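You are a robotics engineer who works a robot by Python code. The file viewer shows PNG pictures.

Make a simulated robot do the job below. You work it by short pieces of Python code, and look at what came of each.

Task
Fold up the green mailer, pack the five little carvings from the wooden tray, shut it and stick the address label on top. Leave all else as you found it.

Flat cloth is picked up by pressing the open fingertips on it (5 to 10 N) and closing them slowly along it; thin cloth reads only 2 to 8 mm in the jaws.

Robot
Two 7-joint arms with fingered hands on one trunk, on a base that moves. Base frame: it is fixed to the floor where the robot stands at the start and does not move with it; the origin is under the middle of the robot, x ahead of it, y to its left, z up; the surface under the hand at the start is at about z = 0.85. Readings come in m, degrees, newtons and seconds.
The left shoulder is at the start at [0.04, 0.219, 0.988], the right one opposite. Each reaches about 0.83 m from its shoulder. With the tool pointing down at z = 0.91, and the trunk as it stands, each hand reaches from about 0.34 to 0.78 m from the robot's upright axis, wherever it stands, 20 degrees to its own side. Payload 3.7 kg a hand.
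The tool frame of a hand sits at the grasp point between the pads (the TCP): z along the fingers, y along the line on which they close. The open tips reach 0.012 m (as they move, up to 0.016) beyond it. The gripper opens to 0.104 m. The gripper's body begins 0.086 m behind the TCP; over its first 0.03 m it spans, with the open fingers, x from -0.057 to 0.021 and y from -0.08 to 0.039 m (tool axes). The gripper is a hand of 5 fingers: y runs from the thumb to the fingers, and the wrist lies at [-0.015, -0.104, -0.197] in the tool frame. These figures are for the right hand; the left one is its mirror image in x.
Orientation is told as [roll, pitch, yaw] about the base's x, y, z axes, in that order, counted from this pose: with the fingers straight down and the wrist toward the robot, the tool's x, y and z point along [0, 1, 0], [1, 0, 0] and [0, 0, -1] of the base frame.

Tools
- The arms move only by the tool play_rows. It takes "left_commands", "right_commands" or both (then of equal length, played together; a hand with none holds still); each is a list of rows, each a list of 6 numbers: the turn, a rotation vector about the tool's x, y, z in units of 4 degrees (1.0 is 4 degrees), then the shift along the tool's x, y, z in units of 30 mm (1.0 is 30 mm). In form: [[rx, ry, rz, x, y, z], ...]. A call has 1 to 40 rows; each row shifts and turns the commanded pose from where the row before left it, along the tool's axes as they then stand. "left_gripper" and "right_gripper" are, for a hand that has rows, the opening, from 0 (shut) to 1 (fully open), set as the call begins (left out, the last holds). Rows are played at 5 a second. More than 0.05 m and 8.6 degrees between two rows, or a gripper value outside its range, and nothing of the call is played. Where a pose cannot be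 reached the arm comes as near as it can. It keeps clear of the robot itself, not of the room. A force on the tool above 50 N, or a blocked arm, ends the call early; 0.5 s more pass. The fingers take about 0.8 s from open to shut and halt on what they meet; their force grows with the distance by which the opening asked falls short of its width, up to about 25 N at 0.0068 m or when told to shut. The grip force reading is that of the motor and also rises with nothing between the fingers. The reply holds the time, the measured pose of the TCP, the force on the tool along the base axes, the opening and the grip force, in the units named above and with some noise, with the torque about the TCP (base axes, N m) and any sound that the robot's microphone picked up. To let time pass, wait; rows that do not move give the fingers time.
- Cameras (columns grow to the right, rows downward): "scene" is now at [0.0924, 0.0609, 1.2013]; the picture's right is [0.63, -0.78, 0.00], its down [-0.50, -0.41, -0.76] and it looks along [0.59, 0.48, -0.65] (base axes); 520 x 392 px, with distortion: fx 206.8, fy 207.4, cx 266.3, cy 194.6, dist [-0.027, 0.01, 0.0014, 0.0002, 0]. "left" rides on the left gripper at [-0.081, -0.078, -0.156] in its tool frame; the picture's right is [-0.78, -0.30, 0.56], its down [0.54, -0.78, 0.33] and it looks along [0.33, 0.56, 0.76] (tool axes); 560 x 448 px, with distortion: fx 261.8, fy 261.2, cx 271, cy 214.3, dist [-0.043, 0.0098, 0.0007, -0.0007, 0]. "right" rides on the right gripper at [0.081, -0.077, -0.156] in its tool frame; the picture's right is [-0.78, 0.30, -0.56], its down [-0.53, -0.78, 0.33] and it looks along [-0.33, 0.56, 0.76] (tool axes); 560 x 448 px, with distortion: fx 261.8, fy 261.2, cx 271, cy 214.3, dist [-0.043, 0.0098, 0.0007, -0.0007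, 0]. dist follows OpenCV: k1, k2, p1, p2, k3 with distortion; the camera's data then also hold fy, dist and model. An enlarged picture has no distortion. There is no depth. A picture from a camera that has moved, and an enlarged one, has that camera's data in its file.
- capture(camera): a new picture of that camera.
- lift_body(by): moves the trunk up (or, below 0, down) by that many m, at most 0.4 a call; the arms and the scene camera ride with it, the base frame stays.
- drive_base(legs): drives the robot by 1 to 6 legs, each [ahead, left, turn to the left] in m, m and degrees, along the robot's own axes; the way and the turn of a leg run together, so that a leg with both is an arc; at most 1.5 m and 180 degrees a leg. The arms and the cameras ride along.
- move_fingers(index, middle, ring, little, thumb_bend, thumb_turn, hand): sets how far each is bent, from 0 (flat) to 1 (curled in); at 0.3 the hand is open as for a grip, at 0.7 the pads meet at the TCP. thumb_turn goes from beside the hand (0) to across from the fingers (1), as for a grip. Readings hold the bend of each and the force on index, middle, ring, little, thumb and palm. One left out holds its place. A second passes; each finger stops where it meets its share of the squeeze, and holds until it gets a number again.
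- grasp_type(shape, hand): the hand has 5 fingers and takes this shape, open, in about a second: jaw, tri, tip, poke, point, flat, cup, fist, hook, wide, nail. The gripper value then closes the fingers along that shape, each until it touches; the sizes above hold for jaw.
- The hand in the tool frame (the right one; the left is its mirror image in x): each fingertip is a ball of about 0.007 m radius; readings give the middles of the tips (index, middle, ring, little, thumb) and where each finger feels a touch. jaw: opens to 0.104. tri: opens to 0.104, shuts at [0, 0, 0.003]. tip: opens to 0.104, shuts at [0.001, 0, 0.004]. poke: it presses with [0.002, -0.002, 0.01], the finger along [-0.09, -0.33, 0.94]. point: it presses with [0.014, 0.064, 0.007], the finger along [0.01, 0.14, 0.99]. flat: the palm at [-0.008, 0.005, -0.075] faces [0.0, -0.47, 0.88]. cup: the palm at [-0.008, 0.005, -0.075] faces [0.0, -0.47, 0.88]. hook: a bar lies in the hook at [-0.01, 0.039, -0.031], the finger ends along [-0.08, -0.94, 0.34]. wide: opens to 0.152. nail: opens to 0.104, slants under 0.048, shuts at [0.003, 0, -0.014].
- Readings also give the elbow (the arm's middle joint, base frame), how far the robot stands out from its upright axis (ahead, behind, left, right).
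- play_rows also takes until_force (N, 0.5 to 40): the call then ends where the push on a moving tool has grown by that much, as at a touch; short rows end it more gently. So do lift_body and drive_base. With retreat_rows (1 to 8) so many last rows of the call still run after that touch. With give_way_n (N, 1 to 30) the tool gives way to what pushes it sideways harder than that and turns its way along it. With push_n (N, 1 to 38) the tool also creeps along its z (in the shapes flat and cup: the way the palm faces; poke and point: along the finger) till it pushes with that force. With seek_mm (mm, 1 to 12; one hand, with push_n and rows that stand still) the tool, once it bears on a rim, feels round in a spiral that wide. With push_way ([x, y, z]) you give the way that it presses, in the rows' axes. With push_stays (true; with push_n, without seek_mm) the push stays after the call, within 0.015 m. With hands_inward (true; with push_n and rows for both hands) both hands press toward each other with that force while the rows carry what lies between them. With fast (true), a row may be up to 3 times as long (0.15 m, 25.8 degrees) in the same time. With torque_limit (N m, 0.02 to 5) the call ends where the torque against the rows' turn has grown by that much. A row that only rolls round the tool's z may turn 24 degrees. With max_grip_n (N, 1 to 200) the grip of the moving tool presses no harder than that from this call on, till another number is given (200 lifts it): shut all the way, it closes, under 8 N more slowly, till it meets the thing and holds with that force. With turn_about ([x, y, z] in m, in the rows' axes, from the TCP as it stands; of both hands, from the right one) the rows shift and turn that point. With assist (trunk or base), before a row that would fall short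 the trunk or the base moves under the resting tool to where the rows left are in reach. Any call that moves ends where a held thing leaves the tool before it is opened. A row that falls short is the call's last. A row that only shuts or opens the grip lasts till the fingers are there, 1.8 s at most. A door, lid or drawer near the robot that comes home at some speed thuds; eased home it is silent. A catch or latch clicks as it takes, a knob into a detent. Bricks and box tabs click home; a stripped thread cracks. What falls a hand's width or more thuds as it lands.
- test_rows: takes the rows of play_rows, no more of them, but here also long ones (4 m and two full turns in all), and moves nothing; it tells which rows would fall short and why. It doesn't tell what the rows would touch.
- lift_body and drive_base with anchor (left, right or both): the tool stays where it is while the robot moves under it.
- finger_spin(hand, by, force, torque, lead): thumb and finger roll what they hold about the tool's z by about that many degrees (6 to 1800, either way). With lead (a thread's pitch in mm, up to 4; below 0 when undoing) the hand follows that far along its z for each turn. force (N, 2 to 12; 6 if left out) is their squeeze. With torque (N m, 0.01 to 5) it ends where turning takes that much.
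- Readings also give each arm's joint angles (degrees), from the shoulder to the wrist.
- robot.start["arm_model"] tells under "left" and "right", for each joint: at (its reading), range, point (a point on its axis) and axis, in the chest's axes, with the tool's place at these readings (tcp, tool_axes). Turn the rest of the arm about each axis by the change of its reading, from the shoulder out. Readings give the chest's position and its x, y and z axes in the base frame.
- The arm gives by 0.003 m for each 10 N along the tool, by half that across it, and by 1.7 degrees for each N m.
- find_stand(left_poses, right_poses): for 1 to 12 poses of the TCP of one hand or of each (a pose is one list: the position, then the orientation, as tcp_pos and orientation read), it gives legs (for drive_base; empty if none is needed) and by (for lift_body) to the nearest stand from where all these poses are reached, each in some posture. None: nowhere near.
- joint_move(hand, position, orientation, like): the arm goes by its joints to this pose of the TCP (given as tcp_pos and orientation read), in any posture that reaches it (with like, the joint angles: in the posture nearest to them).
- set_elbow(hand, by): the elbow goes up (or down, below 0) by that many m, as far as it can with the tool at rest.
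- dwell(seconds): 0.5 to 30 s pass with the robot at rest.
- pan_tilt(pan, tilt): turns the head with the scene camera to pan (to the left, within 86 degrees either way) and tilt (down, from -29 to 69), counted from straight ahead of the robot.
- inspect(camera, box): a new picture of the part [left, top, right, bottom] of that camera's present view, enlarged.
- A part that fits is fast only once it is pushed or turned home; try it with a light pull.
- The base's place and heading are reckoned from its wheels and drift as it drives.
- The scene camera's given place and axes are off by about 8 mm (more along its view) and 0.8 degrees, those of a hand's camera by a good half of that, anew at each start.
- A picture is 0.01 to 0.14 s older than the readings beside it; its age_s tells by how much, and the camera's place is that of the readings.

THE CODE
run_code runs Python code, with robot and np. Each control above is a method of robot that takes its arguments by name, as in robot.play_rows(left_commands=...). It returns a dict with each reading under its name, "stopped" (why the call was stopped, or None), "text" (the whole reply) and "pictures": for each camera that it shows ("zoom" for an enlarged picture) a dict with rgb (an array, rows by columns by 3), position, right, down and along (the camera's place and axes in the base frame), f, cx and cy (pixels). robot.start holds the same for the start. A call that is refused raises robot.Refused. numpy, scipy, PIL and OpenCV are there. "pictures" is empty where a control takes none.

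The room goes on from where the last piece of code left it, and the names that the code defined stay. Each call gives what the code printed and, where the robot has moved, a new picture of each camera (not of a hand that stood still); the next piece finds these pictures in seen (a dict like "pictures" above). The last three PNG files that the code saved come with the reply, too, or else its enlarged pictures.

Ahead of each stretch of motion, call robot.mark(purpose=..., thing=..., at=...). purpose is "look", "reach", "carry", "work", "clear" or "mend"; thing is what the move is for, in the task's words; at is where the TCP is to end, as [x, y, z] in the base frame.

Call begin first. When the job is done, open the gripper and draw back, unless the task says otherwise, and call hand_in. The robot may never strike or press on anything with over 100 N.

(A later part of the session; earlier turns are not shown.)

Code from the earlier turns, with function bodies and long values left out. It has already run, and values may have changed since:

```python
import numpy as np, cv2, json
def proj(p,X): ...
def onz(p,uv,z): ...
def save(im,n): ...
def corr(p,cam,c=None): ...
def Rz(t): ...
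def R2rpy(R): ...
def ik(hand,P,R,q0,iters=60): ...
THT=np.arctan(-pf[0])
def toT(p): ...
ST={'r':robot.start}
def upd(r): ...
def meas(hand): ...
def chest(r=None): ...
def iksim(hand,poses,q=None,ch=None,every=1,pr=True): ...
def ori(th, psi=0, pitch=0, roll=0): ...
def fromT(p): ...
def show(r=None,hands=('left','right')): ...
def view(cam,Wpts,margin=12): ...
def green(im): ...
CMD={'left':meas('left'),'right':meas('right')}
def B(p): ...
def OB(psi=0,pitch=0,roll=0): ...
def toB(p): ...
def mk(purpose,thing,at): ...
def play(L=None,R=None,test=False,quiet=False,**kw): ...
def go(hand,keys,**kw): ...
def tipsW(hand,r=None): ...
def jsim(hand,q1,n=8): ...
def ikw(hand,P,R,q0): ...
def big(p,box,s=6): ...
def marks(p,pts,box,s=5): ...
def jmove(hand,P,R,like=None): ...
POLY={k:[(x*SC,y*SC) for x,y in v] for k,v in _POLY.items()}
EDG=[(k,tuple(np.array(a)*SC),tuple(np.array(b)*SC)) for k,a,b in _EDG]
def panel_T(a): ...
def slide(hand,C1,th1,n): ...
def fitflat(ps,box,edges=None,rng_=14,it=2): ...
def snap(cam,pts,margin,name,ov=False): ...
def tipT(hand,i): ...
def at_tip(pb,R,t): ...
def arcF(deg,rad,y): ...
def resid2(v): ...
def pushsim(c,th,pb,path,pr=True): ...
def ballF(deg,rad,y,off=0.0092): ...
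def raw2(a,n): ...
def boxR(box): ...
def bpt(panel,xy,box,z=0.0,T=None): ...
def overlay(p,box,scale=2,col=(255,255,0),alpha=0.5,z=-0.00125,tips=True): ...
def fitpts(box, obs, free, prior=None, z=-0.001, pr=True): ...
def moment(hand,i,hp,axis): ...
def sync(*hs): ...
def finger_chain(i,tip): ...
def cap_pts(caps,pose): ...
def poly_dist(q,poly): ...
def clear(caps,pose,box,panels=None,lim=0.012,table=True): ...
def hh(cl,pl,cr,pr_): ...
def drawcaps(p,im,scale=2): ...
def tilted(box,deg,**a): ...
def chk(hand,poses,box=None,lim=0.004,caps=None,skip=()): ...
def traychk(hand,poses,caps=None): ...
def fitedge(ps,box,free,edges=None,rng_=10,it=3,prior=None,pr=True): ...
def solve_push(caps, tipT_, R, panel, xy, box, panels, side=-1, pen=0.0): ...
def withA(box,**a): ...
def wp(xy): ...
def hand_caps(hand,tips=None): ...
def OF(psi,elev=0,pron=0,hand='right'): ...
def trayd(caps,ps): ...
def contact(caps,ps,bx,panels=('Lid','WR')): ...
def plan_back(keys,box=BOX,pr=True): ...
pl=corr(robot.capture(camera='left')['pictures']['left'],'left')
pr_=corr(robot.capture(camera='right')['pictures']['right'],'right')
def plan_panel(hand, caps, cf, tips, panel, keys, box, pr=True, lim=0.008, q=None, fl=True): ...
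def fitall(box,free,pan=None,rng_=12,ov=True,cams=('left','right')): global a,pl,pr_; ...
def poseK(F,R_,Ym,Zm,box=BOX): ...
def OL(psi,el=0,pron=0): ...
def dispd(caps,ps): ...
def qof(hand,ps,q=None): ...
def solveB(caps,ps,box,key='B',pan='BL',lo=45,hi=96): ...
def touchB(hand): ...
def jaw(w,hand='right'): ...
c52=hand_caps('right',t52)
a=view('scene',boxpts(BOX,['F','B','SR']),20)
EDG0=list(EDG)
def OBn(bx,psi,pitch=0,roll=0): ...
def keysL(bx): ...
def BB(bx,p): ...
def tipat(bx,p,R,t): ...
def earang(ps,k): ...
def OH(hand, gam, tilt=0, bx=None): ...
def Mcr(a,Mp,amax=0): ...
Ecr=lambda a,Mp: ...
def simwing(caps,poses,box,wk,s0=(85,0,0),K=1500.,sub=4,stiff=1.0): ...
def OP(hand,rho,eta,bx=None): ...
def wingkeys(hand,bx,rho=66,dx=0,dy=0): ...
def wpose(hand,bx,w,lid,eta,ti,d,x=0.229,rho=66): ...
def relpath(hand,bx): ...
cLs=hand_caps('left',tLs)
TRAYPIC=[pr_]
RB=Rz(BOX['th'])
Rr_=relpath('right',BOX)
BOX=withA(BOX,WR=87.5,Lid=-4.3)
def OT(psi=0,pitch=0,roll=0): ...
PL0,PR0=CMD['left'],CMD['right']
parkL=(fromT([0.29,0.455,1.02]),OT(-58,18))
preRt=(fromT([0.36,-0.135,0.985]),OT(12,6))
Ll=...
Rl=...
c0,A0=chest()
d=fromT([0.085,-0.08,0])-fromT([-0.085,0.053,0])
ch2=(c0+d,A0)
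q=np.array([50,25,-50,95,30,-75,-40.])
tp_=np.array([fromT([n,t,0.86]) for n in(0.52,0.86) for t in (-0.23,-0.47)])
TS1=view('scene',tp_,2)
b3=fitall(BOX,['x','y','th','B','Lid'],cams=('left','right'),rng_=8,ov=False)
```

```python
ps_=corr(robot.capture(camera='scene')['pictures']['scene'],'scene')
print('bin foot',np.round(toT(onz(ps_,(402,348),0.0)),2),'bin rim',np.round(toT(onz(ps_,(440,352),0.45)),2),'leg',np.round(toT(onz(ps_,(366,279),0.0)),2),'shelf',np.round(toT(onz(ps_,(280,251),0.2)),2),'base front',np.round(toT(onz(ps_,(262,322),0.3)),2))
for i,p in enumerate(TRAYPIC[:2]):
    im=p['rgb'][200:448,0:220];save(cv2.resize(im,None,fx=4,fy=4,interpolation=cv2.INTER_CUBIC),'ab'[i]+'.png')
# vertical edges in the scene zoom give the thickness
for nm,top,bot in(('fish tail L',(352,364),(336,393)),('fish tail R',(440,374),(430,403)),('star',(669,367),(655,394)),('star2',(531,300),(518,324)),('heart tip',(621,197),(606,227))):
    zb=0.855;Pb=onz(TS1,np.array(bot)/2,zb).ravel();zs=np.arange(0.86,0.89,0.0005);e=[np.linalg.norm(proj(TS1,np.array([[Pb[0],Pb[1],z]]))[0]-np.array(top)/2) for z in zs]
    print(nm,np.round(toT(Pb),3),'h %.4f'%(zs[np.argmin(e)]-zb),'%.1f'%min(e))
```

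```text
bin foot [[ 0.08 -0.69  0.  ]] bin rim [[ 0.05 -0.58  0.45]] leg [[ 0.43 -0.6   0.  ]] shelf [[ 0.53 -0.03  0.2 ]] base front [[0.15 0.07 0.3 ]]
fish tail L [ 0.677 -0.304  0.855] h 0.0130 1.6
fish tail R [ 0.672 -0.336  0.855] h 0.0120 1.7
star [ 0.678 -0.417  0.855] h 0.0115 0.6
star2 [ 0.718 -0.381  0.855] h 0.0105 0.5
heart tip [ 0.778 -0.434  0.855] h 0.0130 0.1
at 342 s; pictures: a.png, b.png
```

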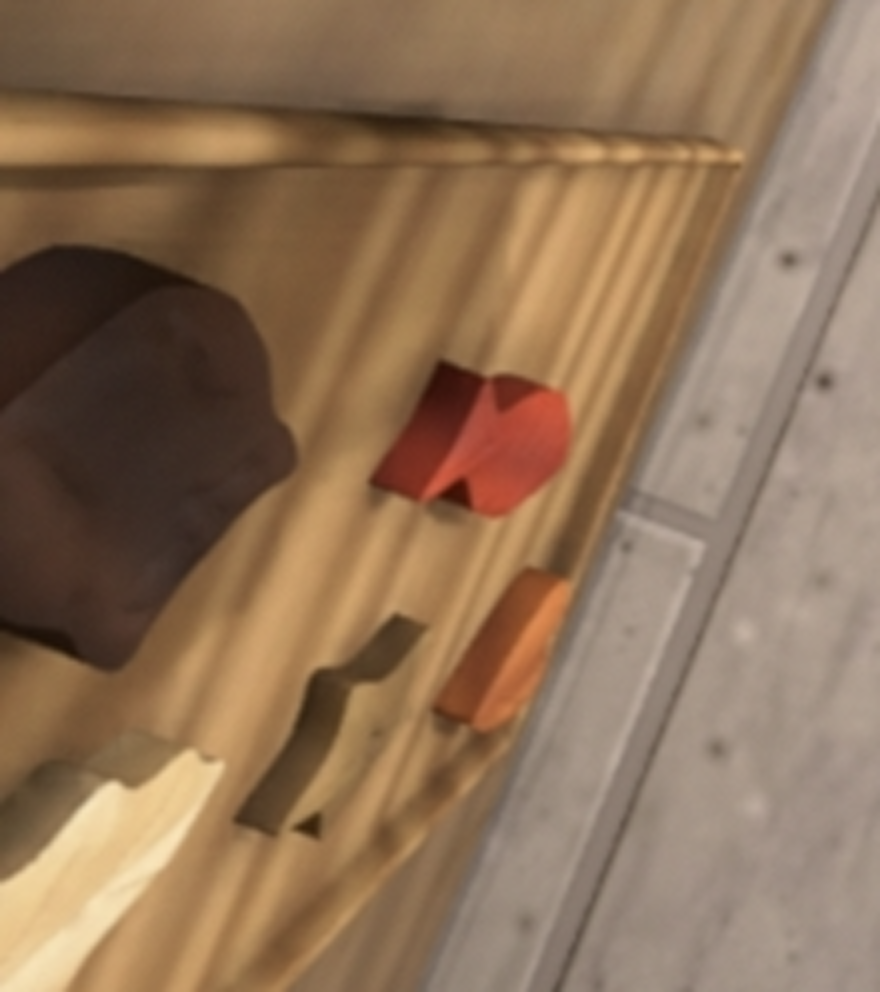

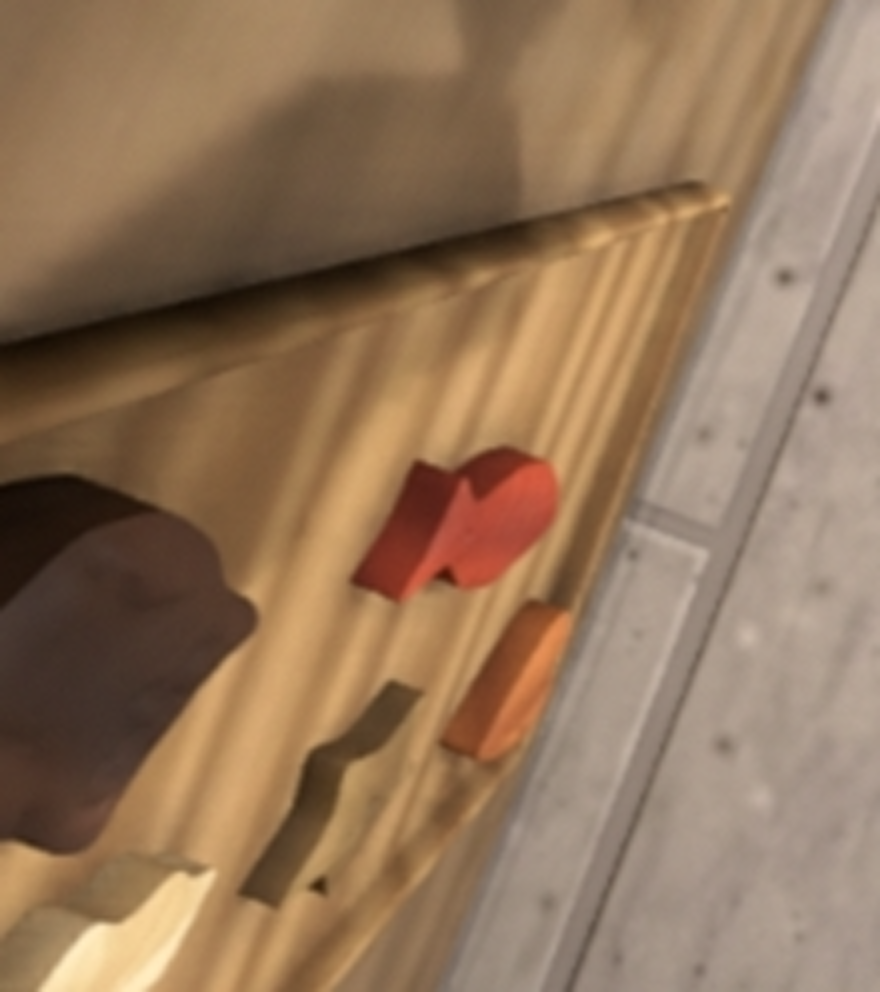

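```python
pre_drive=dict(rob=list(ST['r']['robot x, y, heading']),TS1=TS1,BOX=dict(BOX))
mk('reach','carvings in the wooden tray',fromT([0.53,-0.268,0.985]))
r=upd(robot.drive_base(legs=[[0.168,-0.134,0.0]]));show();print(r['robot x, y, heading'])
sync('left','right')
pr_=corr(robot.capture(camera='right')['pictures']['right'],'right');save(cv2.resize(pr_['rgb'],None,fx=2,fy=2,interpolation=cv2.INTER_CUBIC),'b.png')
EDG[:]=[e for e in EDG0 if e[0] in('Flap','F')]
b3=fitall(BOX,['x','y','th'],cams=('left','right'),rng_=14,ov=False);EDG[:]=EDG0
save(overlay(a,b3),'a.png');save(overlay(pl,b3),'c.png')
```

```text
t 343.7 stopped: None
  left tcp [0.3786, 0.4202, 1.0229] ori [-0.5, -17.4, -44.8] F [0.5, -0.3, 0.1] w 0.0002 fing [0.0, 0.1, 0.1, 0.0, 0.1, 0.0] q [40.1, 102.4, -46.9, 100.9, 150.9, -58.6, -75.4]
  right tcp [0.5778, -0.1407, 0.9845] ori [-0.1, -5.7, 25.0] F [0.7, -0.6, 0.5] w 0.0525 fing [0.0, 0.0, 0.0, 0.1, 0.1, 0.0] q [43.0, 48.2, -32.7, 131.9, 44.9, -92.8, 42.4]
[0.1015, -0.058, 13.0]
C T [0.4857 0.0615 0.8512] th 8.7 pit 0.0 rol 0.0 {'F': 86.9, 'B': 85.1, 'Lid': -4.3, 'FL': 90.0, 'FR': 90.0, 'BL': 90.0, 'BR': 90.0, 'WL': 88.5, 'WR': 87.5, 'SL': 89.0, 'SR': 90.0, 'TL': 88.0, 'TR': 88.0, 'IL': 93.0, 'IR': 92.0} [5, 5, 0] res 0.14
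at 344 s; pictures: scene, right, left, b.png, a.png, c.png
```

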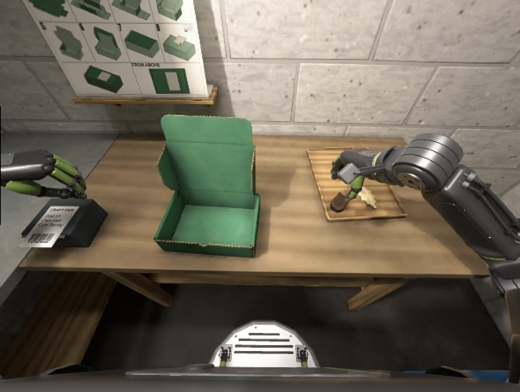

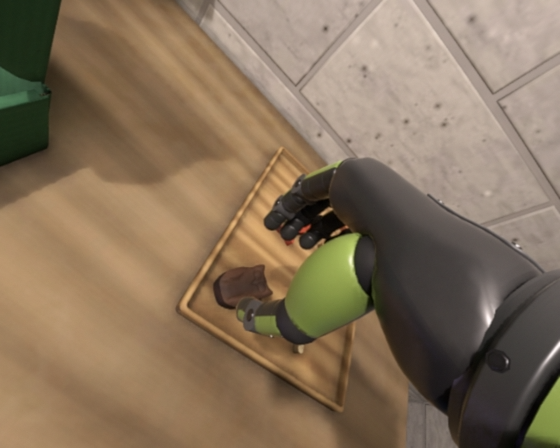

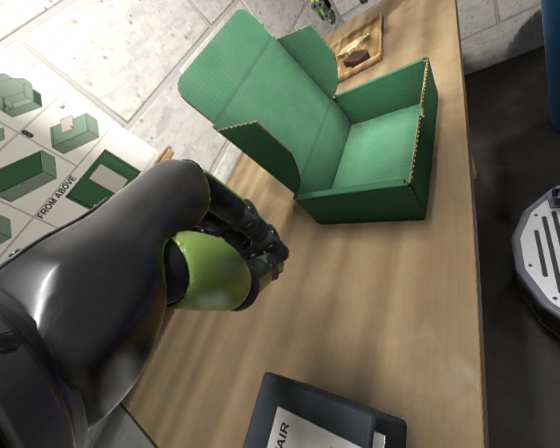

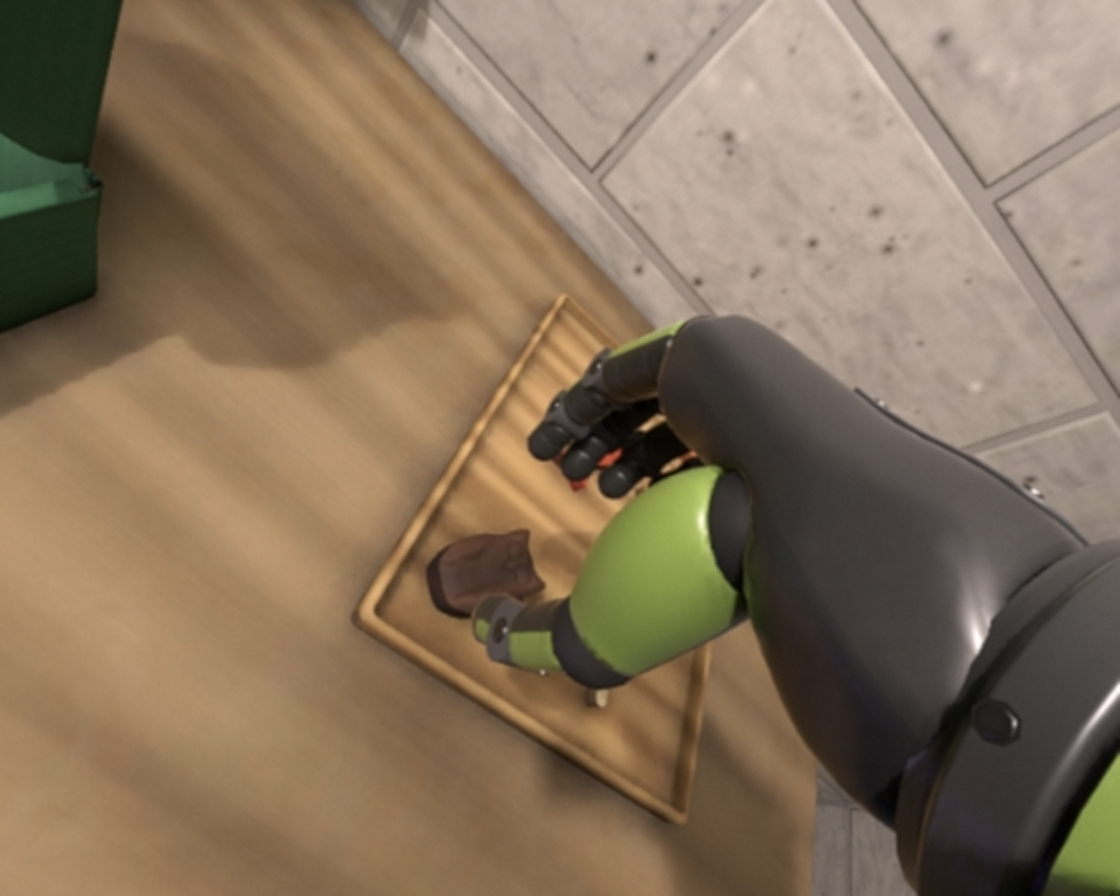

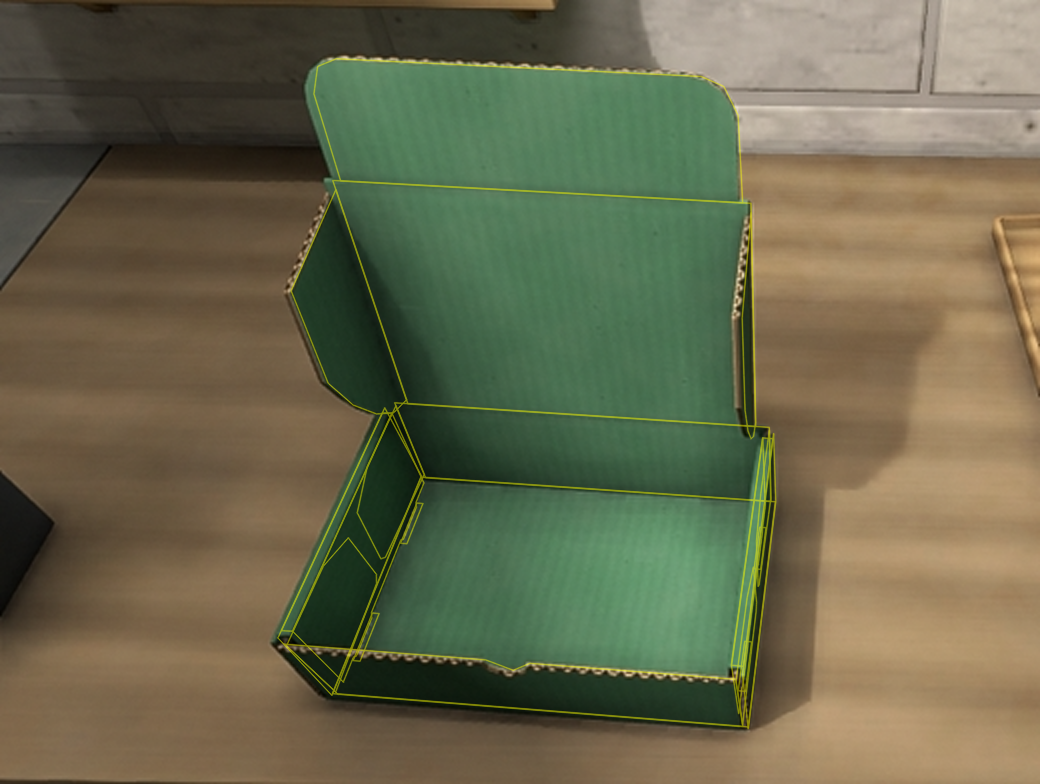

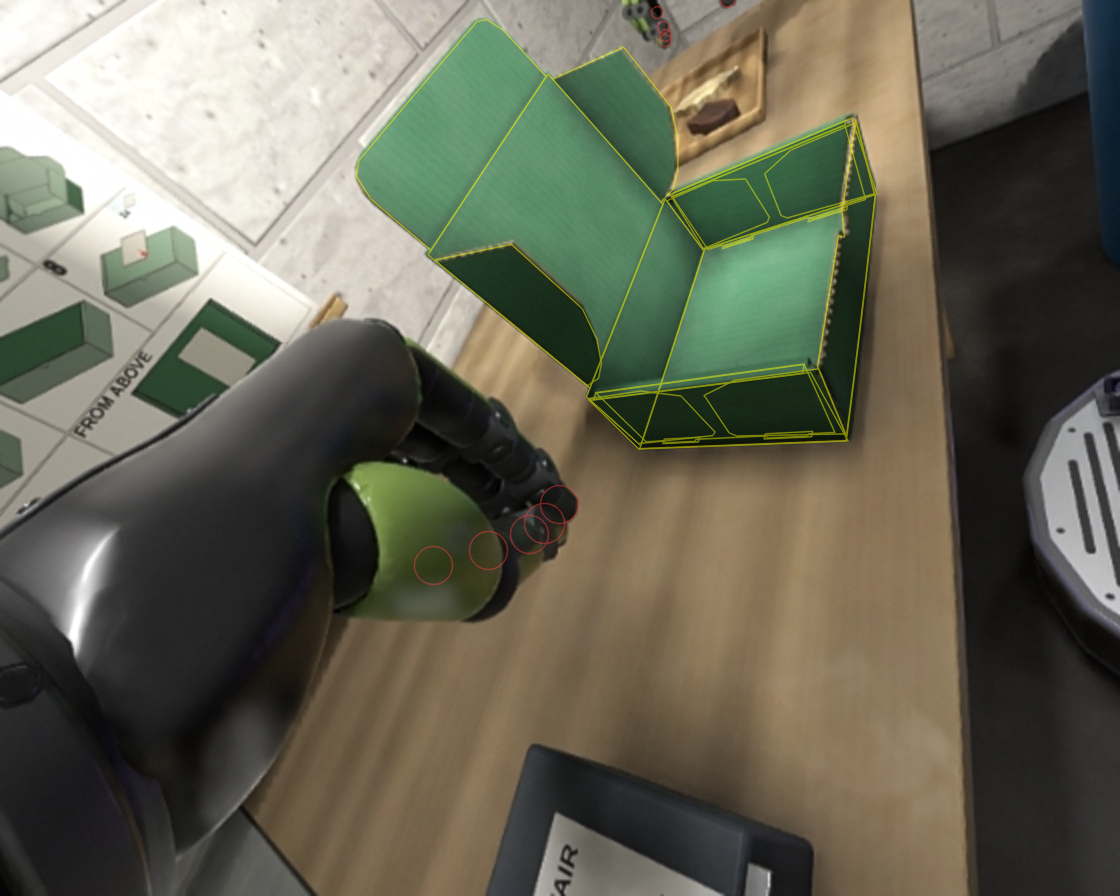

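```python
import inspect as _ins
BOX=dict(b3);RB=Rz(BOX['th'])
show()
ps=corr(robot.capture(camera='scene')['pictures']['scene'],'scene')
pr=corr(robot.capture(camera='right')['pictures']['right'],'right')
save(cv2.resize(ps['rgb'],None,fx=2,fy=2,interpolation=cv2.INTER_CUBIC),'s.png')
save(cv2.resize(pr['rgb'],None,fx=2,fy=2,interpolation=cv2.INTER_CUBIC),'r.png')
print(ST['r']['right_fingertips'])
print(toT(meas('right')[0]), toT(pr['position']), toT(ps['position']))
```

```text
t 343.7 stopped: None
  left tcp [0.3786, 0.4202, 1.0229] ori [-0.5, -17.4, -44.8] F [0.5, -0.3, 0.1] w 0.0002 fing [0.0, 0.1, 0.1, 0.0, 0.1, 0.0] q [40.1, 102.4, -46.9, 100.9, 150.9, -58.6, -75.4]
  right tcp [0.5778, -0.1407, 0.9845] ori [-0.1, -5.7, 25.0] F [0.7, -0.6, 0.5] w 0.0525 fing [0.0, 0.0, 0.0, 0.1, 0.1, 0.0] q [43.0, 48.2, -32.7, 131.9, 44.9, -92.8, 42.4]
[[0.0054, 0.0332, 0.0038], [-0.0104, 0.0328, 0.0043], [-0.0276, 0.0331, -0.0002], [-0.0421, 0.0353, -0.0131], [0.0004, -0.0343, 0.0034]]
[ 0.5311 -0.2676  0.9845] [ 0.4242 -0.2098  1.1251] [ 0.1923 -0.0797  1.367 ]
at 344 s; pictures: s.png, r.png
```

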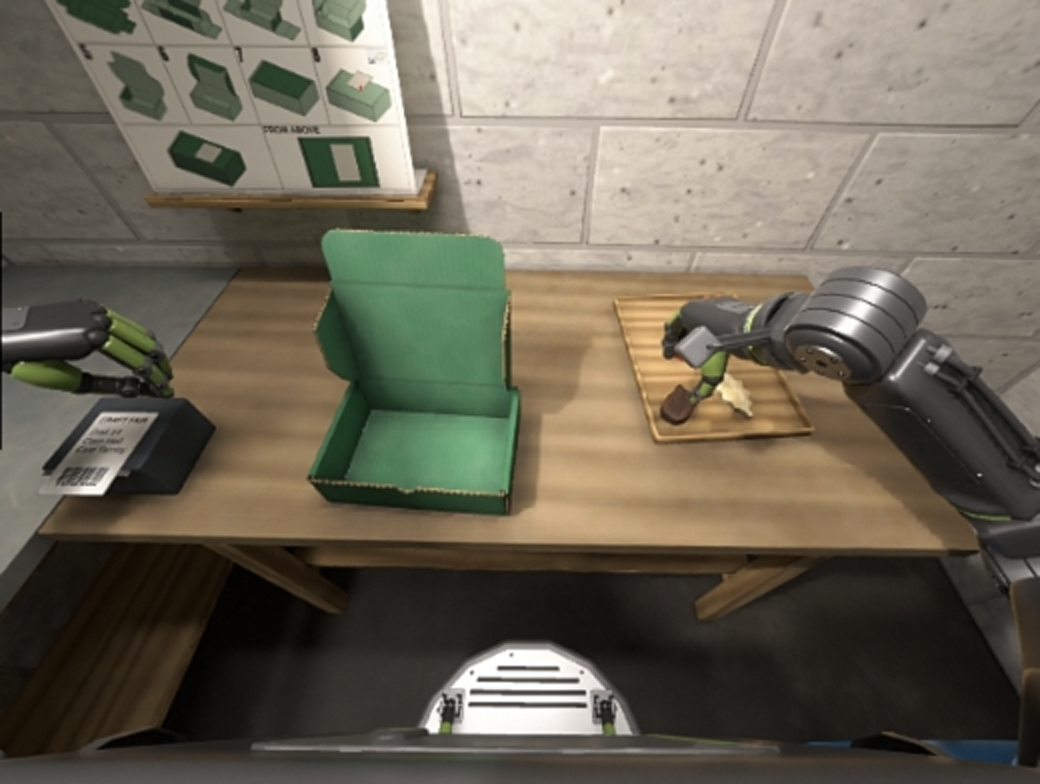

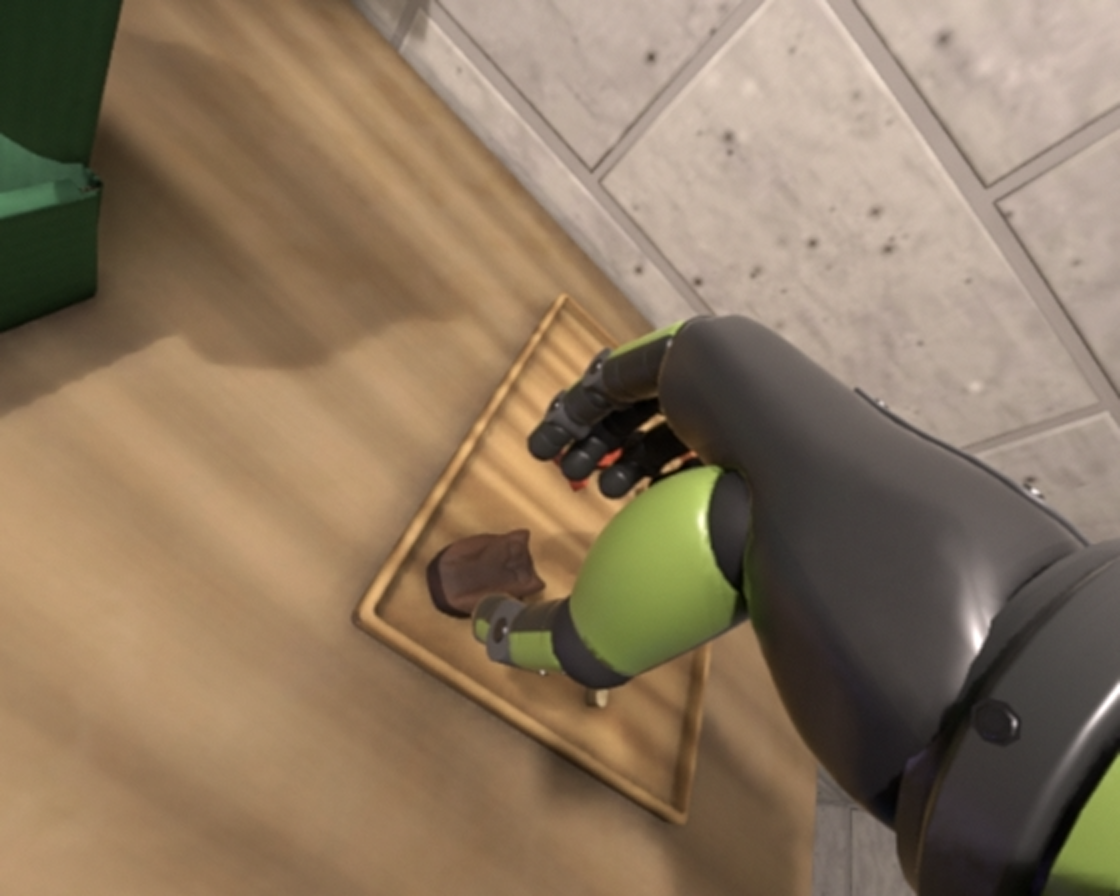

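```python
def ortho(p,n0,n1,t0,t1,z,res=0.0004,grid=0.02):
    ns=np.arange(n1,n0,-res);ts=np.arange(t1,t0,-res)
    N,T_=np.meshgrid(ns,ts,indexing='ij')
    W=np.stack([N.ravel(),T_.ravel(),np.full(N.size,z)],1)@Rz(THT).T
    uv=proj(p,W).astype(np.float32)
    im=cv2.remap(p['rgb'],uv[:,0].reshape(N.shape),uv[:,1].reshape(N.shape),cv2.INTER_CUBIC)
    ov=im.copy()
    for n in np.arange(np.ceil(n0/grid)*grid,n1,grid):
        y=int(round((n1-n)/res));cv2.line(ov,(0,y),(im.shape[1],y),(0,255,255),1);cv2.putText(im,'%.2f'%n,(2,y-2),0,0.4,(0,0,255),1);cv2.putText(ov,'%.2f'%n,(2,y-2),0,0.4,(0,0,255),1)
    for t in np.arange(np.ceil(t0/grid)*grid,t1,grid):
        x=int(round((t1-t)/res));cv2.line(ov,(x,0),(x,im.shape[0]),(0,255,255),1);cv2.putText(im,'%.2f'%t,(x+1,12),0,0.35,(0,0,255),1);cv2.putText(ov,'%.2f'%t,(x+1,12),0,0.35,(0,0,255),1)
    return cv2.addWeighted(im,0.75,ov,0.25,0)
pts=np.array([fromT([n,t,0.86]) for n in (0.51,0.64) for t in (-0.23,-0.43)])
zs=view('scene',pts,4)
pts=np.array([fromT([n,t,0.86]) for n in (0.52,0.62) for t in (-0.24,-0.33)])
zr=view('right',pts,8)
save(cv2.resize(zs['rgb'],None,fx=2,fy=2,interpolation=cv2.INTER_CUBIC),'a.png')
o1=ortho(zs,0.50,0.66,-0.43,-0.23,0.867,res=0.0003);o2=ortho(zr,0.50,0.66,-0.43,-0.23,0.867,res=0.0003)
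save(np.hstack([o1,o2]),'b.png')
save(ortho(TS1,0.50,0.87,-0.49,-0.21,0.867,res=0.0004),'c.png')
```

```text
at 344 s; pictures: a.png, b.png, c.png
```

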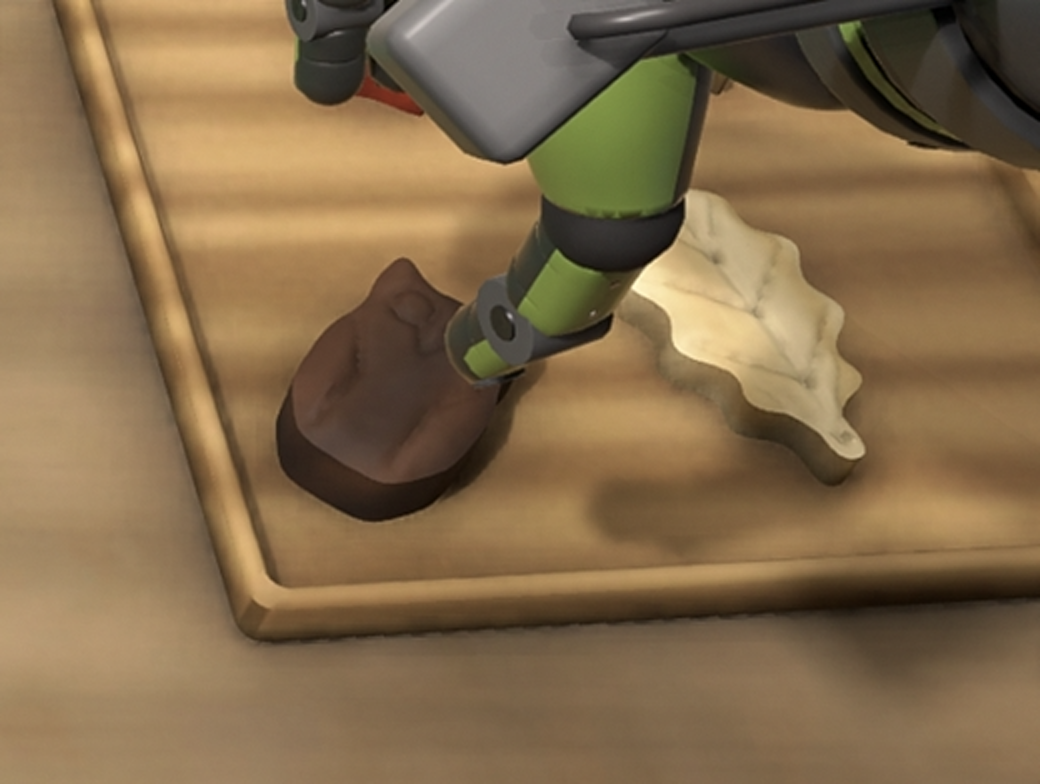

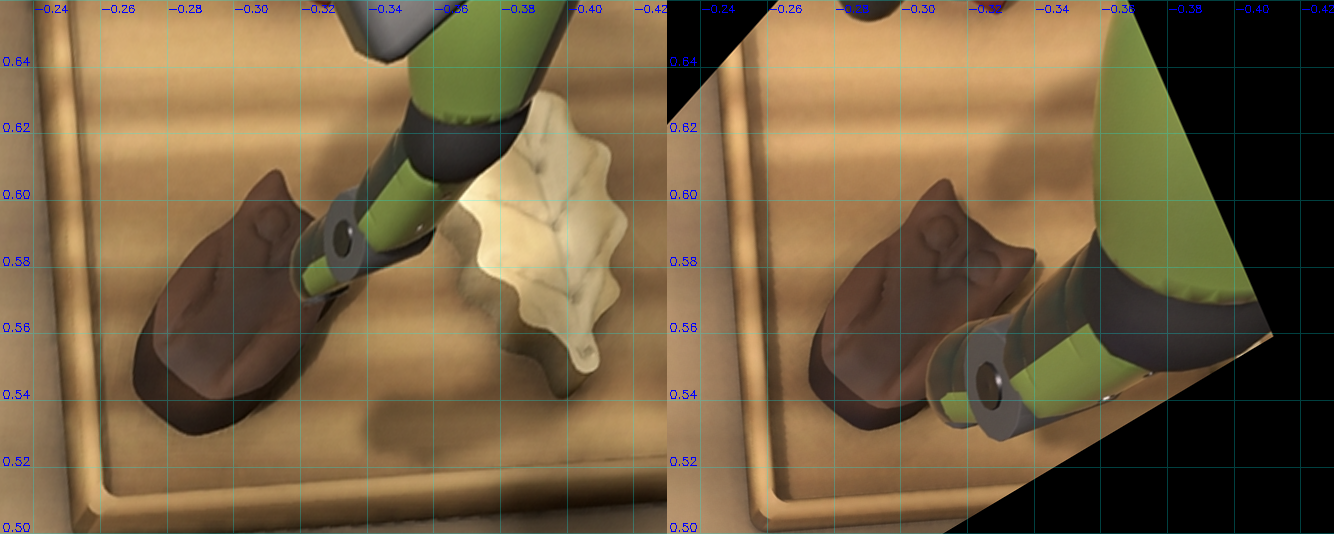

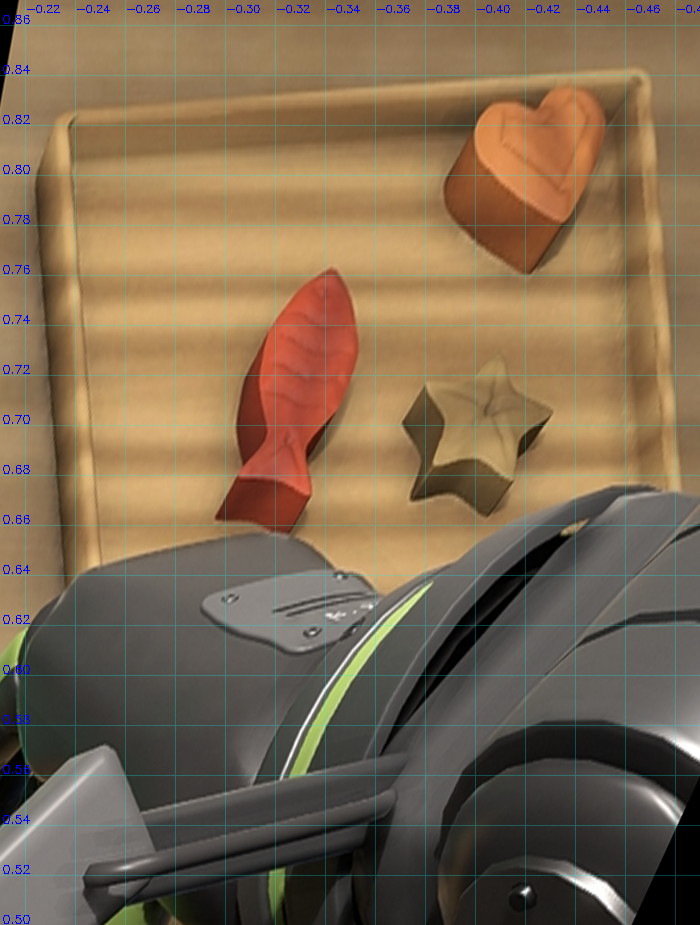

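```python
def px(l,n1,t1,res,x0=0): return np.array([[n1-y*res,t1-(x-x0)*res] for x,y in l])
CV={}
CV['owl']=px([(945,181),(962,215),(985,243),(1035,253),(1005,310),(972,352),(932,394),(880,409),(828,368),(822,335),(850,275),(885,240),(910,215)],0.66,-0.23,0.0003,667)
CV['leaf']=px([(585,372),(598,350),(617,292),(627,222),(610,152),(575,120),(540,92),(490,115),(462,160),(460,200),(480,265),(522,320),(560,340)],0.66,-0.23,0.0003)
CV['fish']=px([(332,270),(351,300),(357,360),(335,405),(305,440),(311,497),(242,476),(272,432),(260,385),(272,335),(300,295)],0.87,-0.21,0.0004)
CV['star']=px([(499,355),(513,395),(552,411),(520,435),(514,478),(478,457),(435,463),(445,422),(426,384),(470,385)],0.87,-0.21,0.0004)
CV['heart']=px([(566,222),(525,202),(488,170),(475,135),(490,105),(530,108),(560,88),(590,94),(604,125),(592,175)],0.87,-0.21,0.0004)
q0=np.array(ST['r']['right_joint angles'])
print([ (j['range']) for j in robot.start['arm_model']['right']['joints']] if 'joints' in robot.start['arm_model']['right'] else robot.start['arm_model']['right'])
for nm,c,pss in (('owl',(0.566,-0.303),(52,-38)),('leaf',(0.593,-0.393),(103,90,-60,-77)),('fish',(0.725,-0.333),(75,-105)),('star',(0.705,-0.405),(-10,62)),('heart',(0.81,-0.428),(18,-27,63))):
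    for psi in pss:
        for pit,rol in ((0,0),(12,0),(0,-12),(0,12)):
            q,e=qof('right',(fromT([*c,0.867]),OT(psi,pit,rol)))
            print(nm,psi,pit,rol,np.round(q),'%.3f'%e)
```

```text
{'at': [127.47, 11.35, -69.9, 80.46, -92.99, 109.94, -111.29], 'range': [[-66.0, 170.0], [-23.0, 147.0], [-147.0, 147.0], [2.0, 144.0], [-164.0, 164.0], [-115.0, 115.0], [-172.0, 172.0]], 'point': [[0.0396, -0.1526, 0.0003], [0.0396, -0.2211, 0.0002], [0.1136, -0.2399, 0.0569], [0.2851, -0.2655, 0.1971], [0.307, -0.1905, 0.2526], [0.3204, -0.0164, 0.3482], [0.3535, -0.0163, 0.3043]], 'axis': [[0.0, -1.0, -0.002], [0.6087, 0.0016, -0.7934], [0.7779, -0.198, 0.5964], [-0.6253, -0.3383, 0.7033], [0.0673, 0.8744, 0.4805], [-0.7439, 0.3649, -0.5599], [0.6021, 0.0024, -0.7984]], 'slides': [False, False, False, False, False, False, False], 'tcp': [0.4249, -0.0008, 0.1511], 'tool_axes': [[0.0001, 1.0, 0.003], [1.0, -0.0001, 0.0004], [0.0004, 0.003, -1.0]]}
owl 52 0 0 [ 37.  52. -38. 103.  74. -66. -20.] 0.000
owl 52 12 0 [ 28.  57. -33. 105.  83. -51. -28.] 0.000
owl 52 0 -12 [ 36.  55. -42. 112.  60. -62. -13.] 0.000
owl 52 0 12 [ 39.  49. -35.  93.  85. -73. -24.] 0.000
owl -38 0 0 [  37.   35.  -44.  114.   14. -109.   78.] 0.000
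owl -38 12 0 [  33.   33.  -47.  118.   -3. -109.   78.] 0.000
owl -38 0 -12 [  57.   37.  -68.  107.   28. -113.   87.] 0.001
owl -38 0 12 [ 29.  38. -36. 120.  15. -99.  82.] 0.000
leaf 103 0 0 [  56.   42.  -42.   60.   94. -100.  -93.] 0.000
leaf 103 12 0 [  57.   39.  -38.   46.  100. -105. -101.] 0.000
leaf 103 0 -12 [ 48.  49. -37.  72.  97. -89. -96.] 0.000
leaf 103 0 12 [  64.   34.  -46.   42.   90. -109.  -93.] 0.000
leaf 90 0 0 [ 51.  46. -38.  67.  94. -92. -80.] 0.000
leaf 90 12 0 [ 49.  44. -33.  58. 102. -94. -88.] 0.000
leaf 90 0 -12 [ 43.  52. -35.  80.  95. -80. -83.] 0.000
leaf 90 0 12 [  59.   38.  -42.   50.   92. -103.  -80.] 0.000
leaf -60 0 0 [  39.   37.  -37.  102.   13. -112.   85.] 0.000
leaf -60 12 0 [  36.   34.  -40.  105.   -3. -113.   85.] 0.000
leaf -60 0 -12 [  61.   41.  -67.   93.   34. -113.   95.] 0.000
leaf -60 0 12 [  30.   39.  -30.  110.   12. -103.   90.] 0.000
leaf -77 0 0 [  61.   43.  -68.   96.   37. -113.  117.] 0.000
leaf -77 12 0 [  29.    6.  -14.   96.  -41. -113.   67.] 0.000
leaf -77 0 -12 [  74.   39.  -84.   84.   51. -113.  114.] 0.000
leaf -77 0 12 [  28.   23.  -19.  105.   -9. -113.   88.] 0.006
fish 75 0 0 [ 75.  18. -42.  15.  83. -82. -87.] 0.000
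fish 75 12 0 [ 74.  18. -23.   8.  77. -84. -97.] 0.003
fish 75 0 -12 [ 61.  31. -43.  50.  82. -73. -75.] 0.000
fish 75 0 12 [ 75.  18. -42.  14.  82. -88. -81.] 0.029
fish -105 0 0 [ 78.  -5. -34.   5.  -1. -96. 113.] 0.009
fish -105 12 0 [  73.   -5.  -38.   14.   -9. -104.  115.] 0.022
fish -105 0 -12 [  80.   -4.  -40.    4.    7. -101.  106.] 0.036
fish -105 0 12 [  63.    2.  -32.   40.   -9. -107.  119.] 0.000
star -10 0 0 [ 48.  39. -37.  80.  35. -71.  32.] 0.000
star -10 12 0 [ 39.  42. -34.  89.  24. -62.  39.] 0.000
star -10 0 -12 [ 51.  37. -44.  80.  25. -78.  33.] 0.000
star -10 0 12 [ 44.  41. -31.  78.  46. -65.  29.] 0.000
star 62 0 0 [ 64.  33. -38.  39.  83. -80. -70.] 0.000
star 62 12 0 [ 60.  35. -33.  37.  93. -78. -78.] 0.000
star 62 0 -12 [ 55.  41. -39.  60.  81. -69. -64.] 0.000
star 62 0 12 [ 74.  25. -37.  14.  80. -87. -77.] 0.014
heart 18 0 0 [ 74.  20. -37.  14.  62. -54. -38.] 0.010
heart 18 12 0 [ 63.  28. -33.  33.  68. -47. -36.] 0.000
heart 18 0 -12 [ 69.  23. -42.  29.  50. -52. -26.] 0.000
heart 18 0 12 [ 73.  23. -33.  14.  69. -58. -39.] 0.029
heart -27 0 0 [ 69.  19. -40.  30.  24. -59.  34.] 0.000
heart -27 12 0 [ 58.  24. -39.  51.  12. -58.  46.] 0.000
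heart -27 0 -12 [ 77.   9. -44.   9.  16. -55.  31.] 0.001
heart -27 0 12 [ 64.  24. -34.  38.  32. -56.  33.] 0.000
heart 63 0 0 [ 78.  20. -38.   5.  78. -71. -88.] 0.062
heart 63 12 0 [ 72.  25. -32.  14.  86. -73. -90.] 0.065
heart 63 0 -12 [ 74.  22. -38.  14.  77. -65. -90.] 0.035
heart 63 0 12 [ 79.  20. -38.   4.  78. -78. -82.] 0.093
at 344 s; pictures: none, as the robot has not moved
```

```python
import time
t0=time.time()
def capsw(w): return hand_caps('right',jaw(w))
cw=capsw(0.056)
for psi in (-30,0,30,45,60,75,90):
    print('psi',psi)
    for X in np.arange(0.04,-0.041,-0.01):
        s=''
        for Y in np.arange(0.08,-0.081,-0.01):
            c=clear(cw,(B([X,Y,0.014]),OB(psi)),BOX,panels=['F','B','Lid','WR','WL','IL','IR','TR','TL'],lim=0.009,table=False)
            d=c[0][2] if c else 9
            s+=(' %d'%d if d>=0 else ' .')
        print('%5.2f'%X,s)
print(time.time()-t0)
```

```text
psi -30
 0.04  . . . . . . . . . . . . . . . . .
 0.03  . . . . . . . . . . . . . . . . .
 0.02  . 6 7 7 7 7 7 7 7 7 7 7 4 . . . .
 0.01  . 6 9 9 9 9 9 9 9 9 9 9 4 . . . .
-0.00  . 6 9 9 9 9 9 9 9 9 9 9 4 . . . .
-0.01  . 6 9 9 9 9 9 9 9 9 9 9 4 . . . .
-0.02  . 6 9 9 9 9 9 9 9 9 9 9 4 . . . .
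-0.03  . 3 3 3 3 3 3 3 3 3 3 3 3 . . . .
-0.04  . . . . . . . . . . . . . . . . .
psi 0
 0.04  . . . . . . . . . . . . . . . . .
 0.03  . . . . . . . . . . . . . . . . .
 0.02  . . . . . . . . . . . . . . . . .
 0.01  5 5 5 5 5 5 5 5 5 5 5 5 5 5 . . .
-0.00  9 9 9 9 9 9 9 9 9 9 9 9 9 7 . . .
-0.01  9 9 9 9 9 9 9 9 9 9 9 9 9 7 . . .
-0.02  8 8 8 8 8 8 8 8 9 8 8 8 8 7 . . .
-0.03  . . . . . . . . . . . . . . . . .
-0.04  . . . . . . . . . . . . . . . . .
psi 30
 0.04  . . . . . . . . . . . . . . . . .
 0.03  . . . . . . . . . . . . . . . . .
 0.02  . . . . . . . . . . . . . . . . .
 0.01  . 3 3 3 3 3 3 3 3 3 3 3 3 3 3 . .
-0.00  . 4 9 9 9 9 9 9 9 9 9 9 9 9 9 2 .
-0.01  . 4 9 9 9 9 9 9 9 9 9 9 9 9 9 9 0
-0.02  . 4 9 9 9 9 9 9 9 9 9 9 9 9 9 9 0
-0.03  . 1 1 1 1 1 1 1 1 1 1 1 1 1 1 1 0
-0.04  . . . . . . . . . . . . . . . . .
psi 45
 0.04  . . . . . . . . . . . . . . . . .
 0.03  . . . . . . . . . . . . . . . . .
 0.02  . . . . . . . . . . . . . . . . .
 0.01  . . 1 1 1 1 1 1 1 1 1 1 1 1 1 . .
-0.00  . . 6 9 9 9 9 9 9 9 9 9 9 9 9 2 .
-0.01  . . 6 9 9 9 9 9 9 9 9 9 9 9 9 2 .
-0.02  . . 6 9 9 9 9 9 9 9 9 9 9 9 9 2 .
-0.03  . . 6 6 6 6 6 6 6 6 6 6 6 6 6 2 .
-0.04  . . . . . . . . . . . . . . . . .
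psi 60
 0.04  . . . . . . . . . . . . . . . . .
 0.03  . . . . . . . . . . . . . . . . .
 0.02  . . . . . . . . . . . . . . . . .
 0.01  . . 0 2 2 2 2 2 2 2 2 2 2 1 . . .
-0.00  . . 0 9 9 9 9 9 9 9 9 9 9 9 5 . .
-0.01  . . 0 9 9 9 9 9 9 9 9 9 9 9 6 . .
-0.02  . . 0 9 9 9 9 9 9 9 9 9 9 9 6 . .
-0.03  . . 0 9 9 9 9 9 9 9 9 9 9 9 6 . .
-0.04  . . 0 3 3 3 3 3 3 3 3 3 3 3 3 . .
psi 75
 0.04  . . . . . . . . . . . . . . . . .
 0.03  . . . . . . . . . . . . . . . . .
 0.02  . . . . . . . . . . . . . . . . .
 0.01  . . . 3 8 8 8 6 1 . . . . . . . .
-0.00  . . . 3 9 9 9 9 9 6 1 . . . . . .
-0.01  . . . 3 9 9 9 9 9 9 9 7 7 8 2 . .
-0.02  . . . 3 9 9 9 9 9 9 9 9 9 9 2 . .
-0.03  . . . 3 9 9 9 9 9 9 9 9 9 9 2 . .
-0.04  . . . 3 9 9 9 9 9 9 9 9 9 9 2 . .
psi 90
 0.04  . . . . . . . . . . . . . . . . .
 0.03  . . . . . . . . . . . . . . . . .
 0.02  . . . . 6 . . . . . . . . . . . .
 0.01  . . . . 8 0 . . . . . . . . . . .
-0.00  . . . . 8 4 . . . . . . . . . . .
-0.01  . . . . 8 9 5 0 . . . . . . . . .
-0.02  . . . . 8 9 9 9 6 4 2 0 . . 0 . .
-0.03  . . . . 8 9 9 9 9 9 9 9 8 9 0 . .
-0.04  . . . . 8 9 9 9 9 9 9 9 9 9 0 . .
5.498972415924072
at 344 s; pictures: none, as the robot has not moved
```

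```python
t0=time.time()
GR={'owl':((0.566,-0.3025),52),'leaf':((0.594,-0.393),100),'fish':((0.720,-0.3325),75),'star':((0.704,-0.405),-10),'heart':((0.808,-0.428),-27)}
def R2(a): a=np.radians(a);return np.array([[np.cos(a),-np.sin(a)],[np.sin(a),np.cos(a)]])
def local(nm): c,psi=GR[nm];return (CV[nm]-c)@R2(psi)   # u along heading (tool y), v to left (tool x)
WID={'owl':0.044,'leaf':0.046,'fish':0.034,'star':0.035,'heart':0.047}
for nm in GR: l=local(nm);print(nm,np.round(l.min(0),3),np.round(l.max(0),3))
PAN=['F','B','Lid','WR','WL','IL','IR','TR','TL']
TT=panel_T(BOX['a'])
def cpts(w):
    W,rad,nm=cap_pts(capsw(w),(np.zeros(3),np.eye(3)));return W[::2],rad[::2]
def hclear(cp,pose):
    W=cp[0]@pose[1].T+pose[0];Q=(W-BOX['C'])@boxR(BOX)
    return min((poly_dist((Q-TT[k][:3,3])@TT[k][:3,:3],POLY[k])-cp[1]).min() for k in PAN)
gs=0.002;GX=np.arange(-0.08,0.08,gs);GY=np.arange(-0.115,0.115,gs)
def rast(poly,dil=0):
    m=np.zeros((len(GX),len(GY)),np.uint8)
    cv2.fillPoly(m,[np.round(np.c_[(poly[:,1]-GY[0])/gs,(poly[:,0]-GX[0])/gs]*8).astype(np.int32)],1,8,3)
    if dil: m=cv2.dilate(m,cv2.getStructuringElement(cv2.MORPH_ELLIPSE,(2*dil+1,2*dil+1)))
    return m
XX,YY=np.meshgrid(GX,GY,indexing='ij')
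rng=np.random.default_rng(0);SM={}
for nm in GR:
    cp=cpts(WID[nm]+0.008);l=local(nm);S=[];M=[];Fm=[]
    for it in range(6000):
        X=rng.uniform(-0.04,0.035);Y=rng.uniform(-0.075,0.08);psi=rng.uniform(-30,80);pit=rng.choice([0,7,-5])
        poly=l@R2(psi).T+[X,Y]
        if poly[:,0].min()<-0.050 or poly[:,0].max()>0.068 or np.abs(poly[:,1]).max()>0.097: continue
        pose=(B([X,Y,0.015]),OB(psi,pit))
        if hclear(cp,pose)<0.004: continue
        tp=toB(jaw(WID[nm]+0.008)@pose[1].T+pose[0])
        f=np.zeros(XX.shape,bool)
        for j in (0,1,2,4): f|=np.hypot(XX-tp[j,0],YY-tp[j,1])<0.009
        S.append((X,Y,psi,pit));M.append(rast(poly).ravel());Fm.append((f|(rast(poly,1)>0)).ravel())
        if len(S)>=900: break
    SM[nm]=(np.array(S),np.array(M,np.float32),np.array(Fm,np.float32));print(nm,len(S),it,round(time.time()-t0))
```

```text
owl [-0.022 -0.038] [0.021 0.028]
leaf [-0.025 -0.038] [0.024 0.047]
fish [-0.018 -0.043] [0.017 0.047]
star [-0.023 -0.025] [0.024 0.026]
heart [-0.02 -0.02] [0.03  0.029]
owl 900 2576 5
leaf 900 3262 11
fish 900 3484 16
star 900 2246 21
heart 900 2334 27
at 344 s; pictures: none, as the robot has not moved
```

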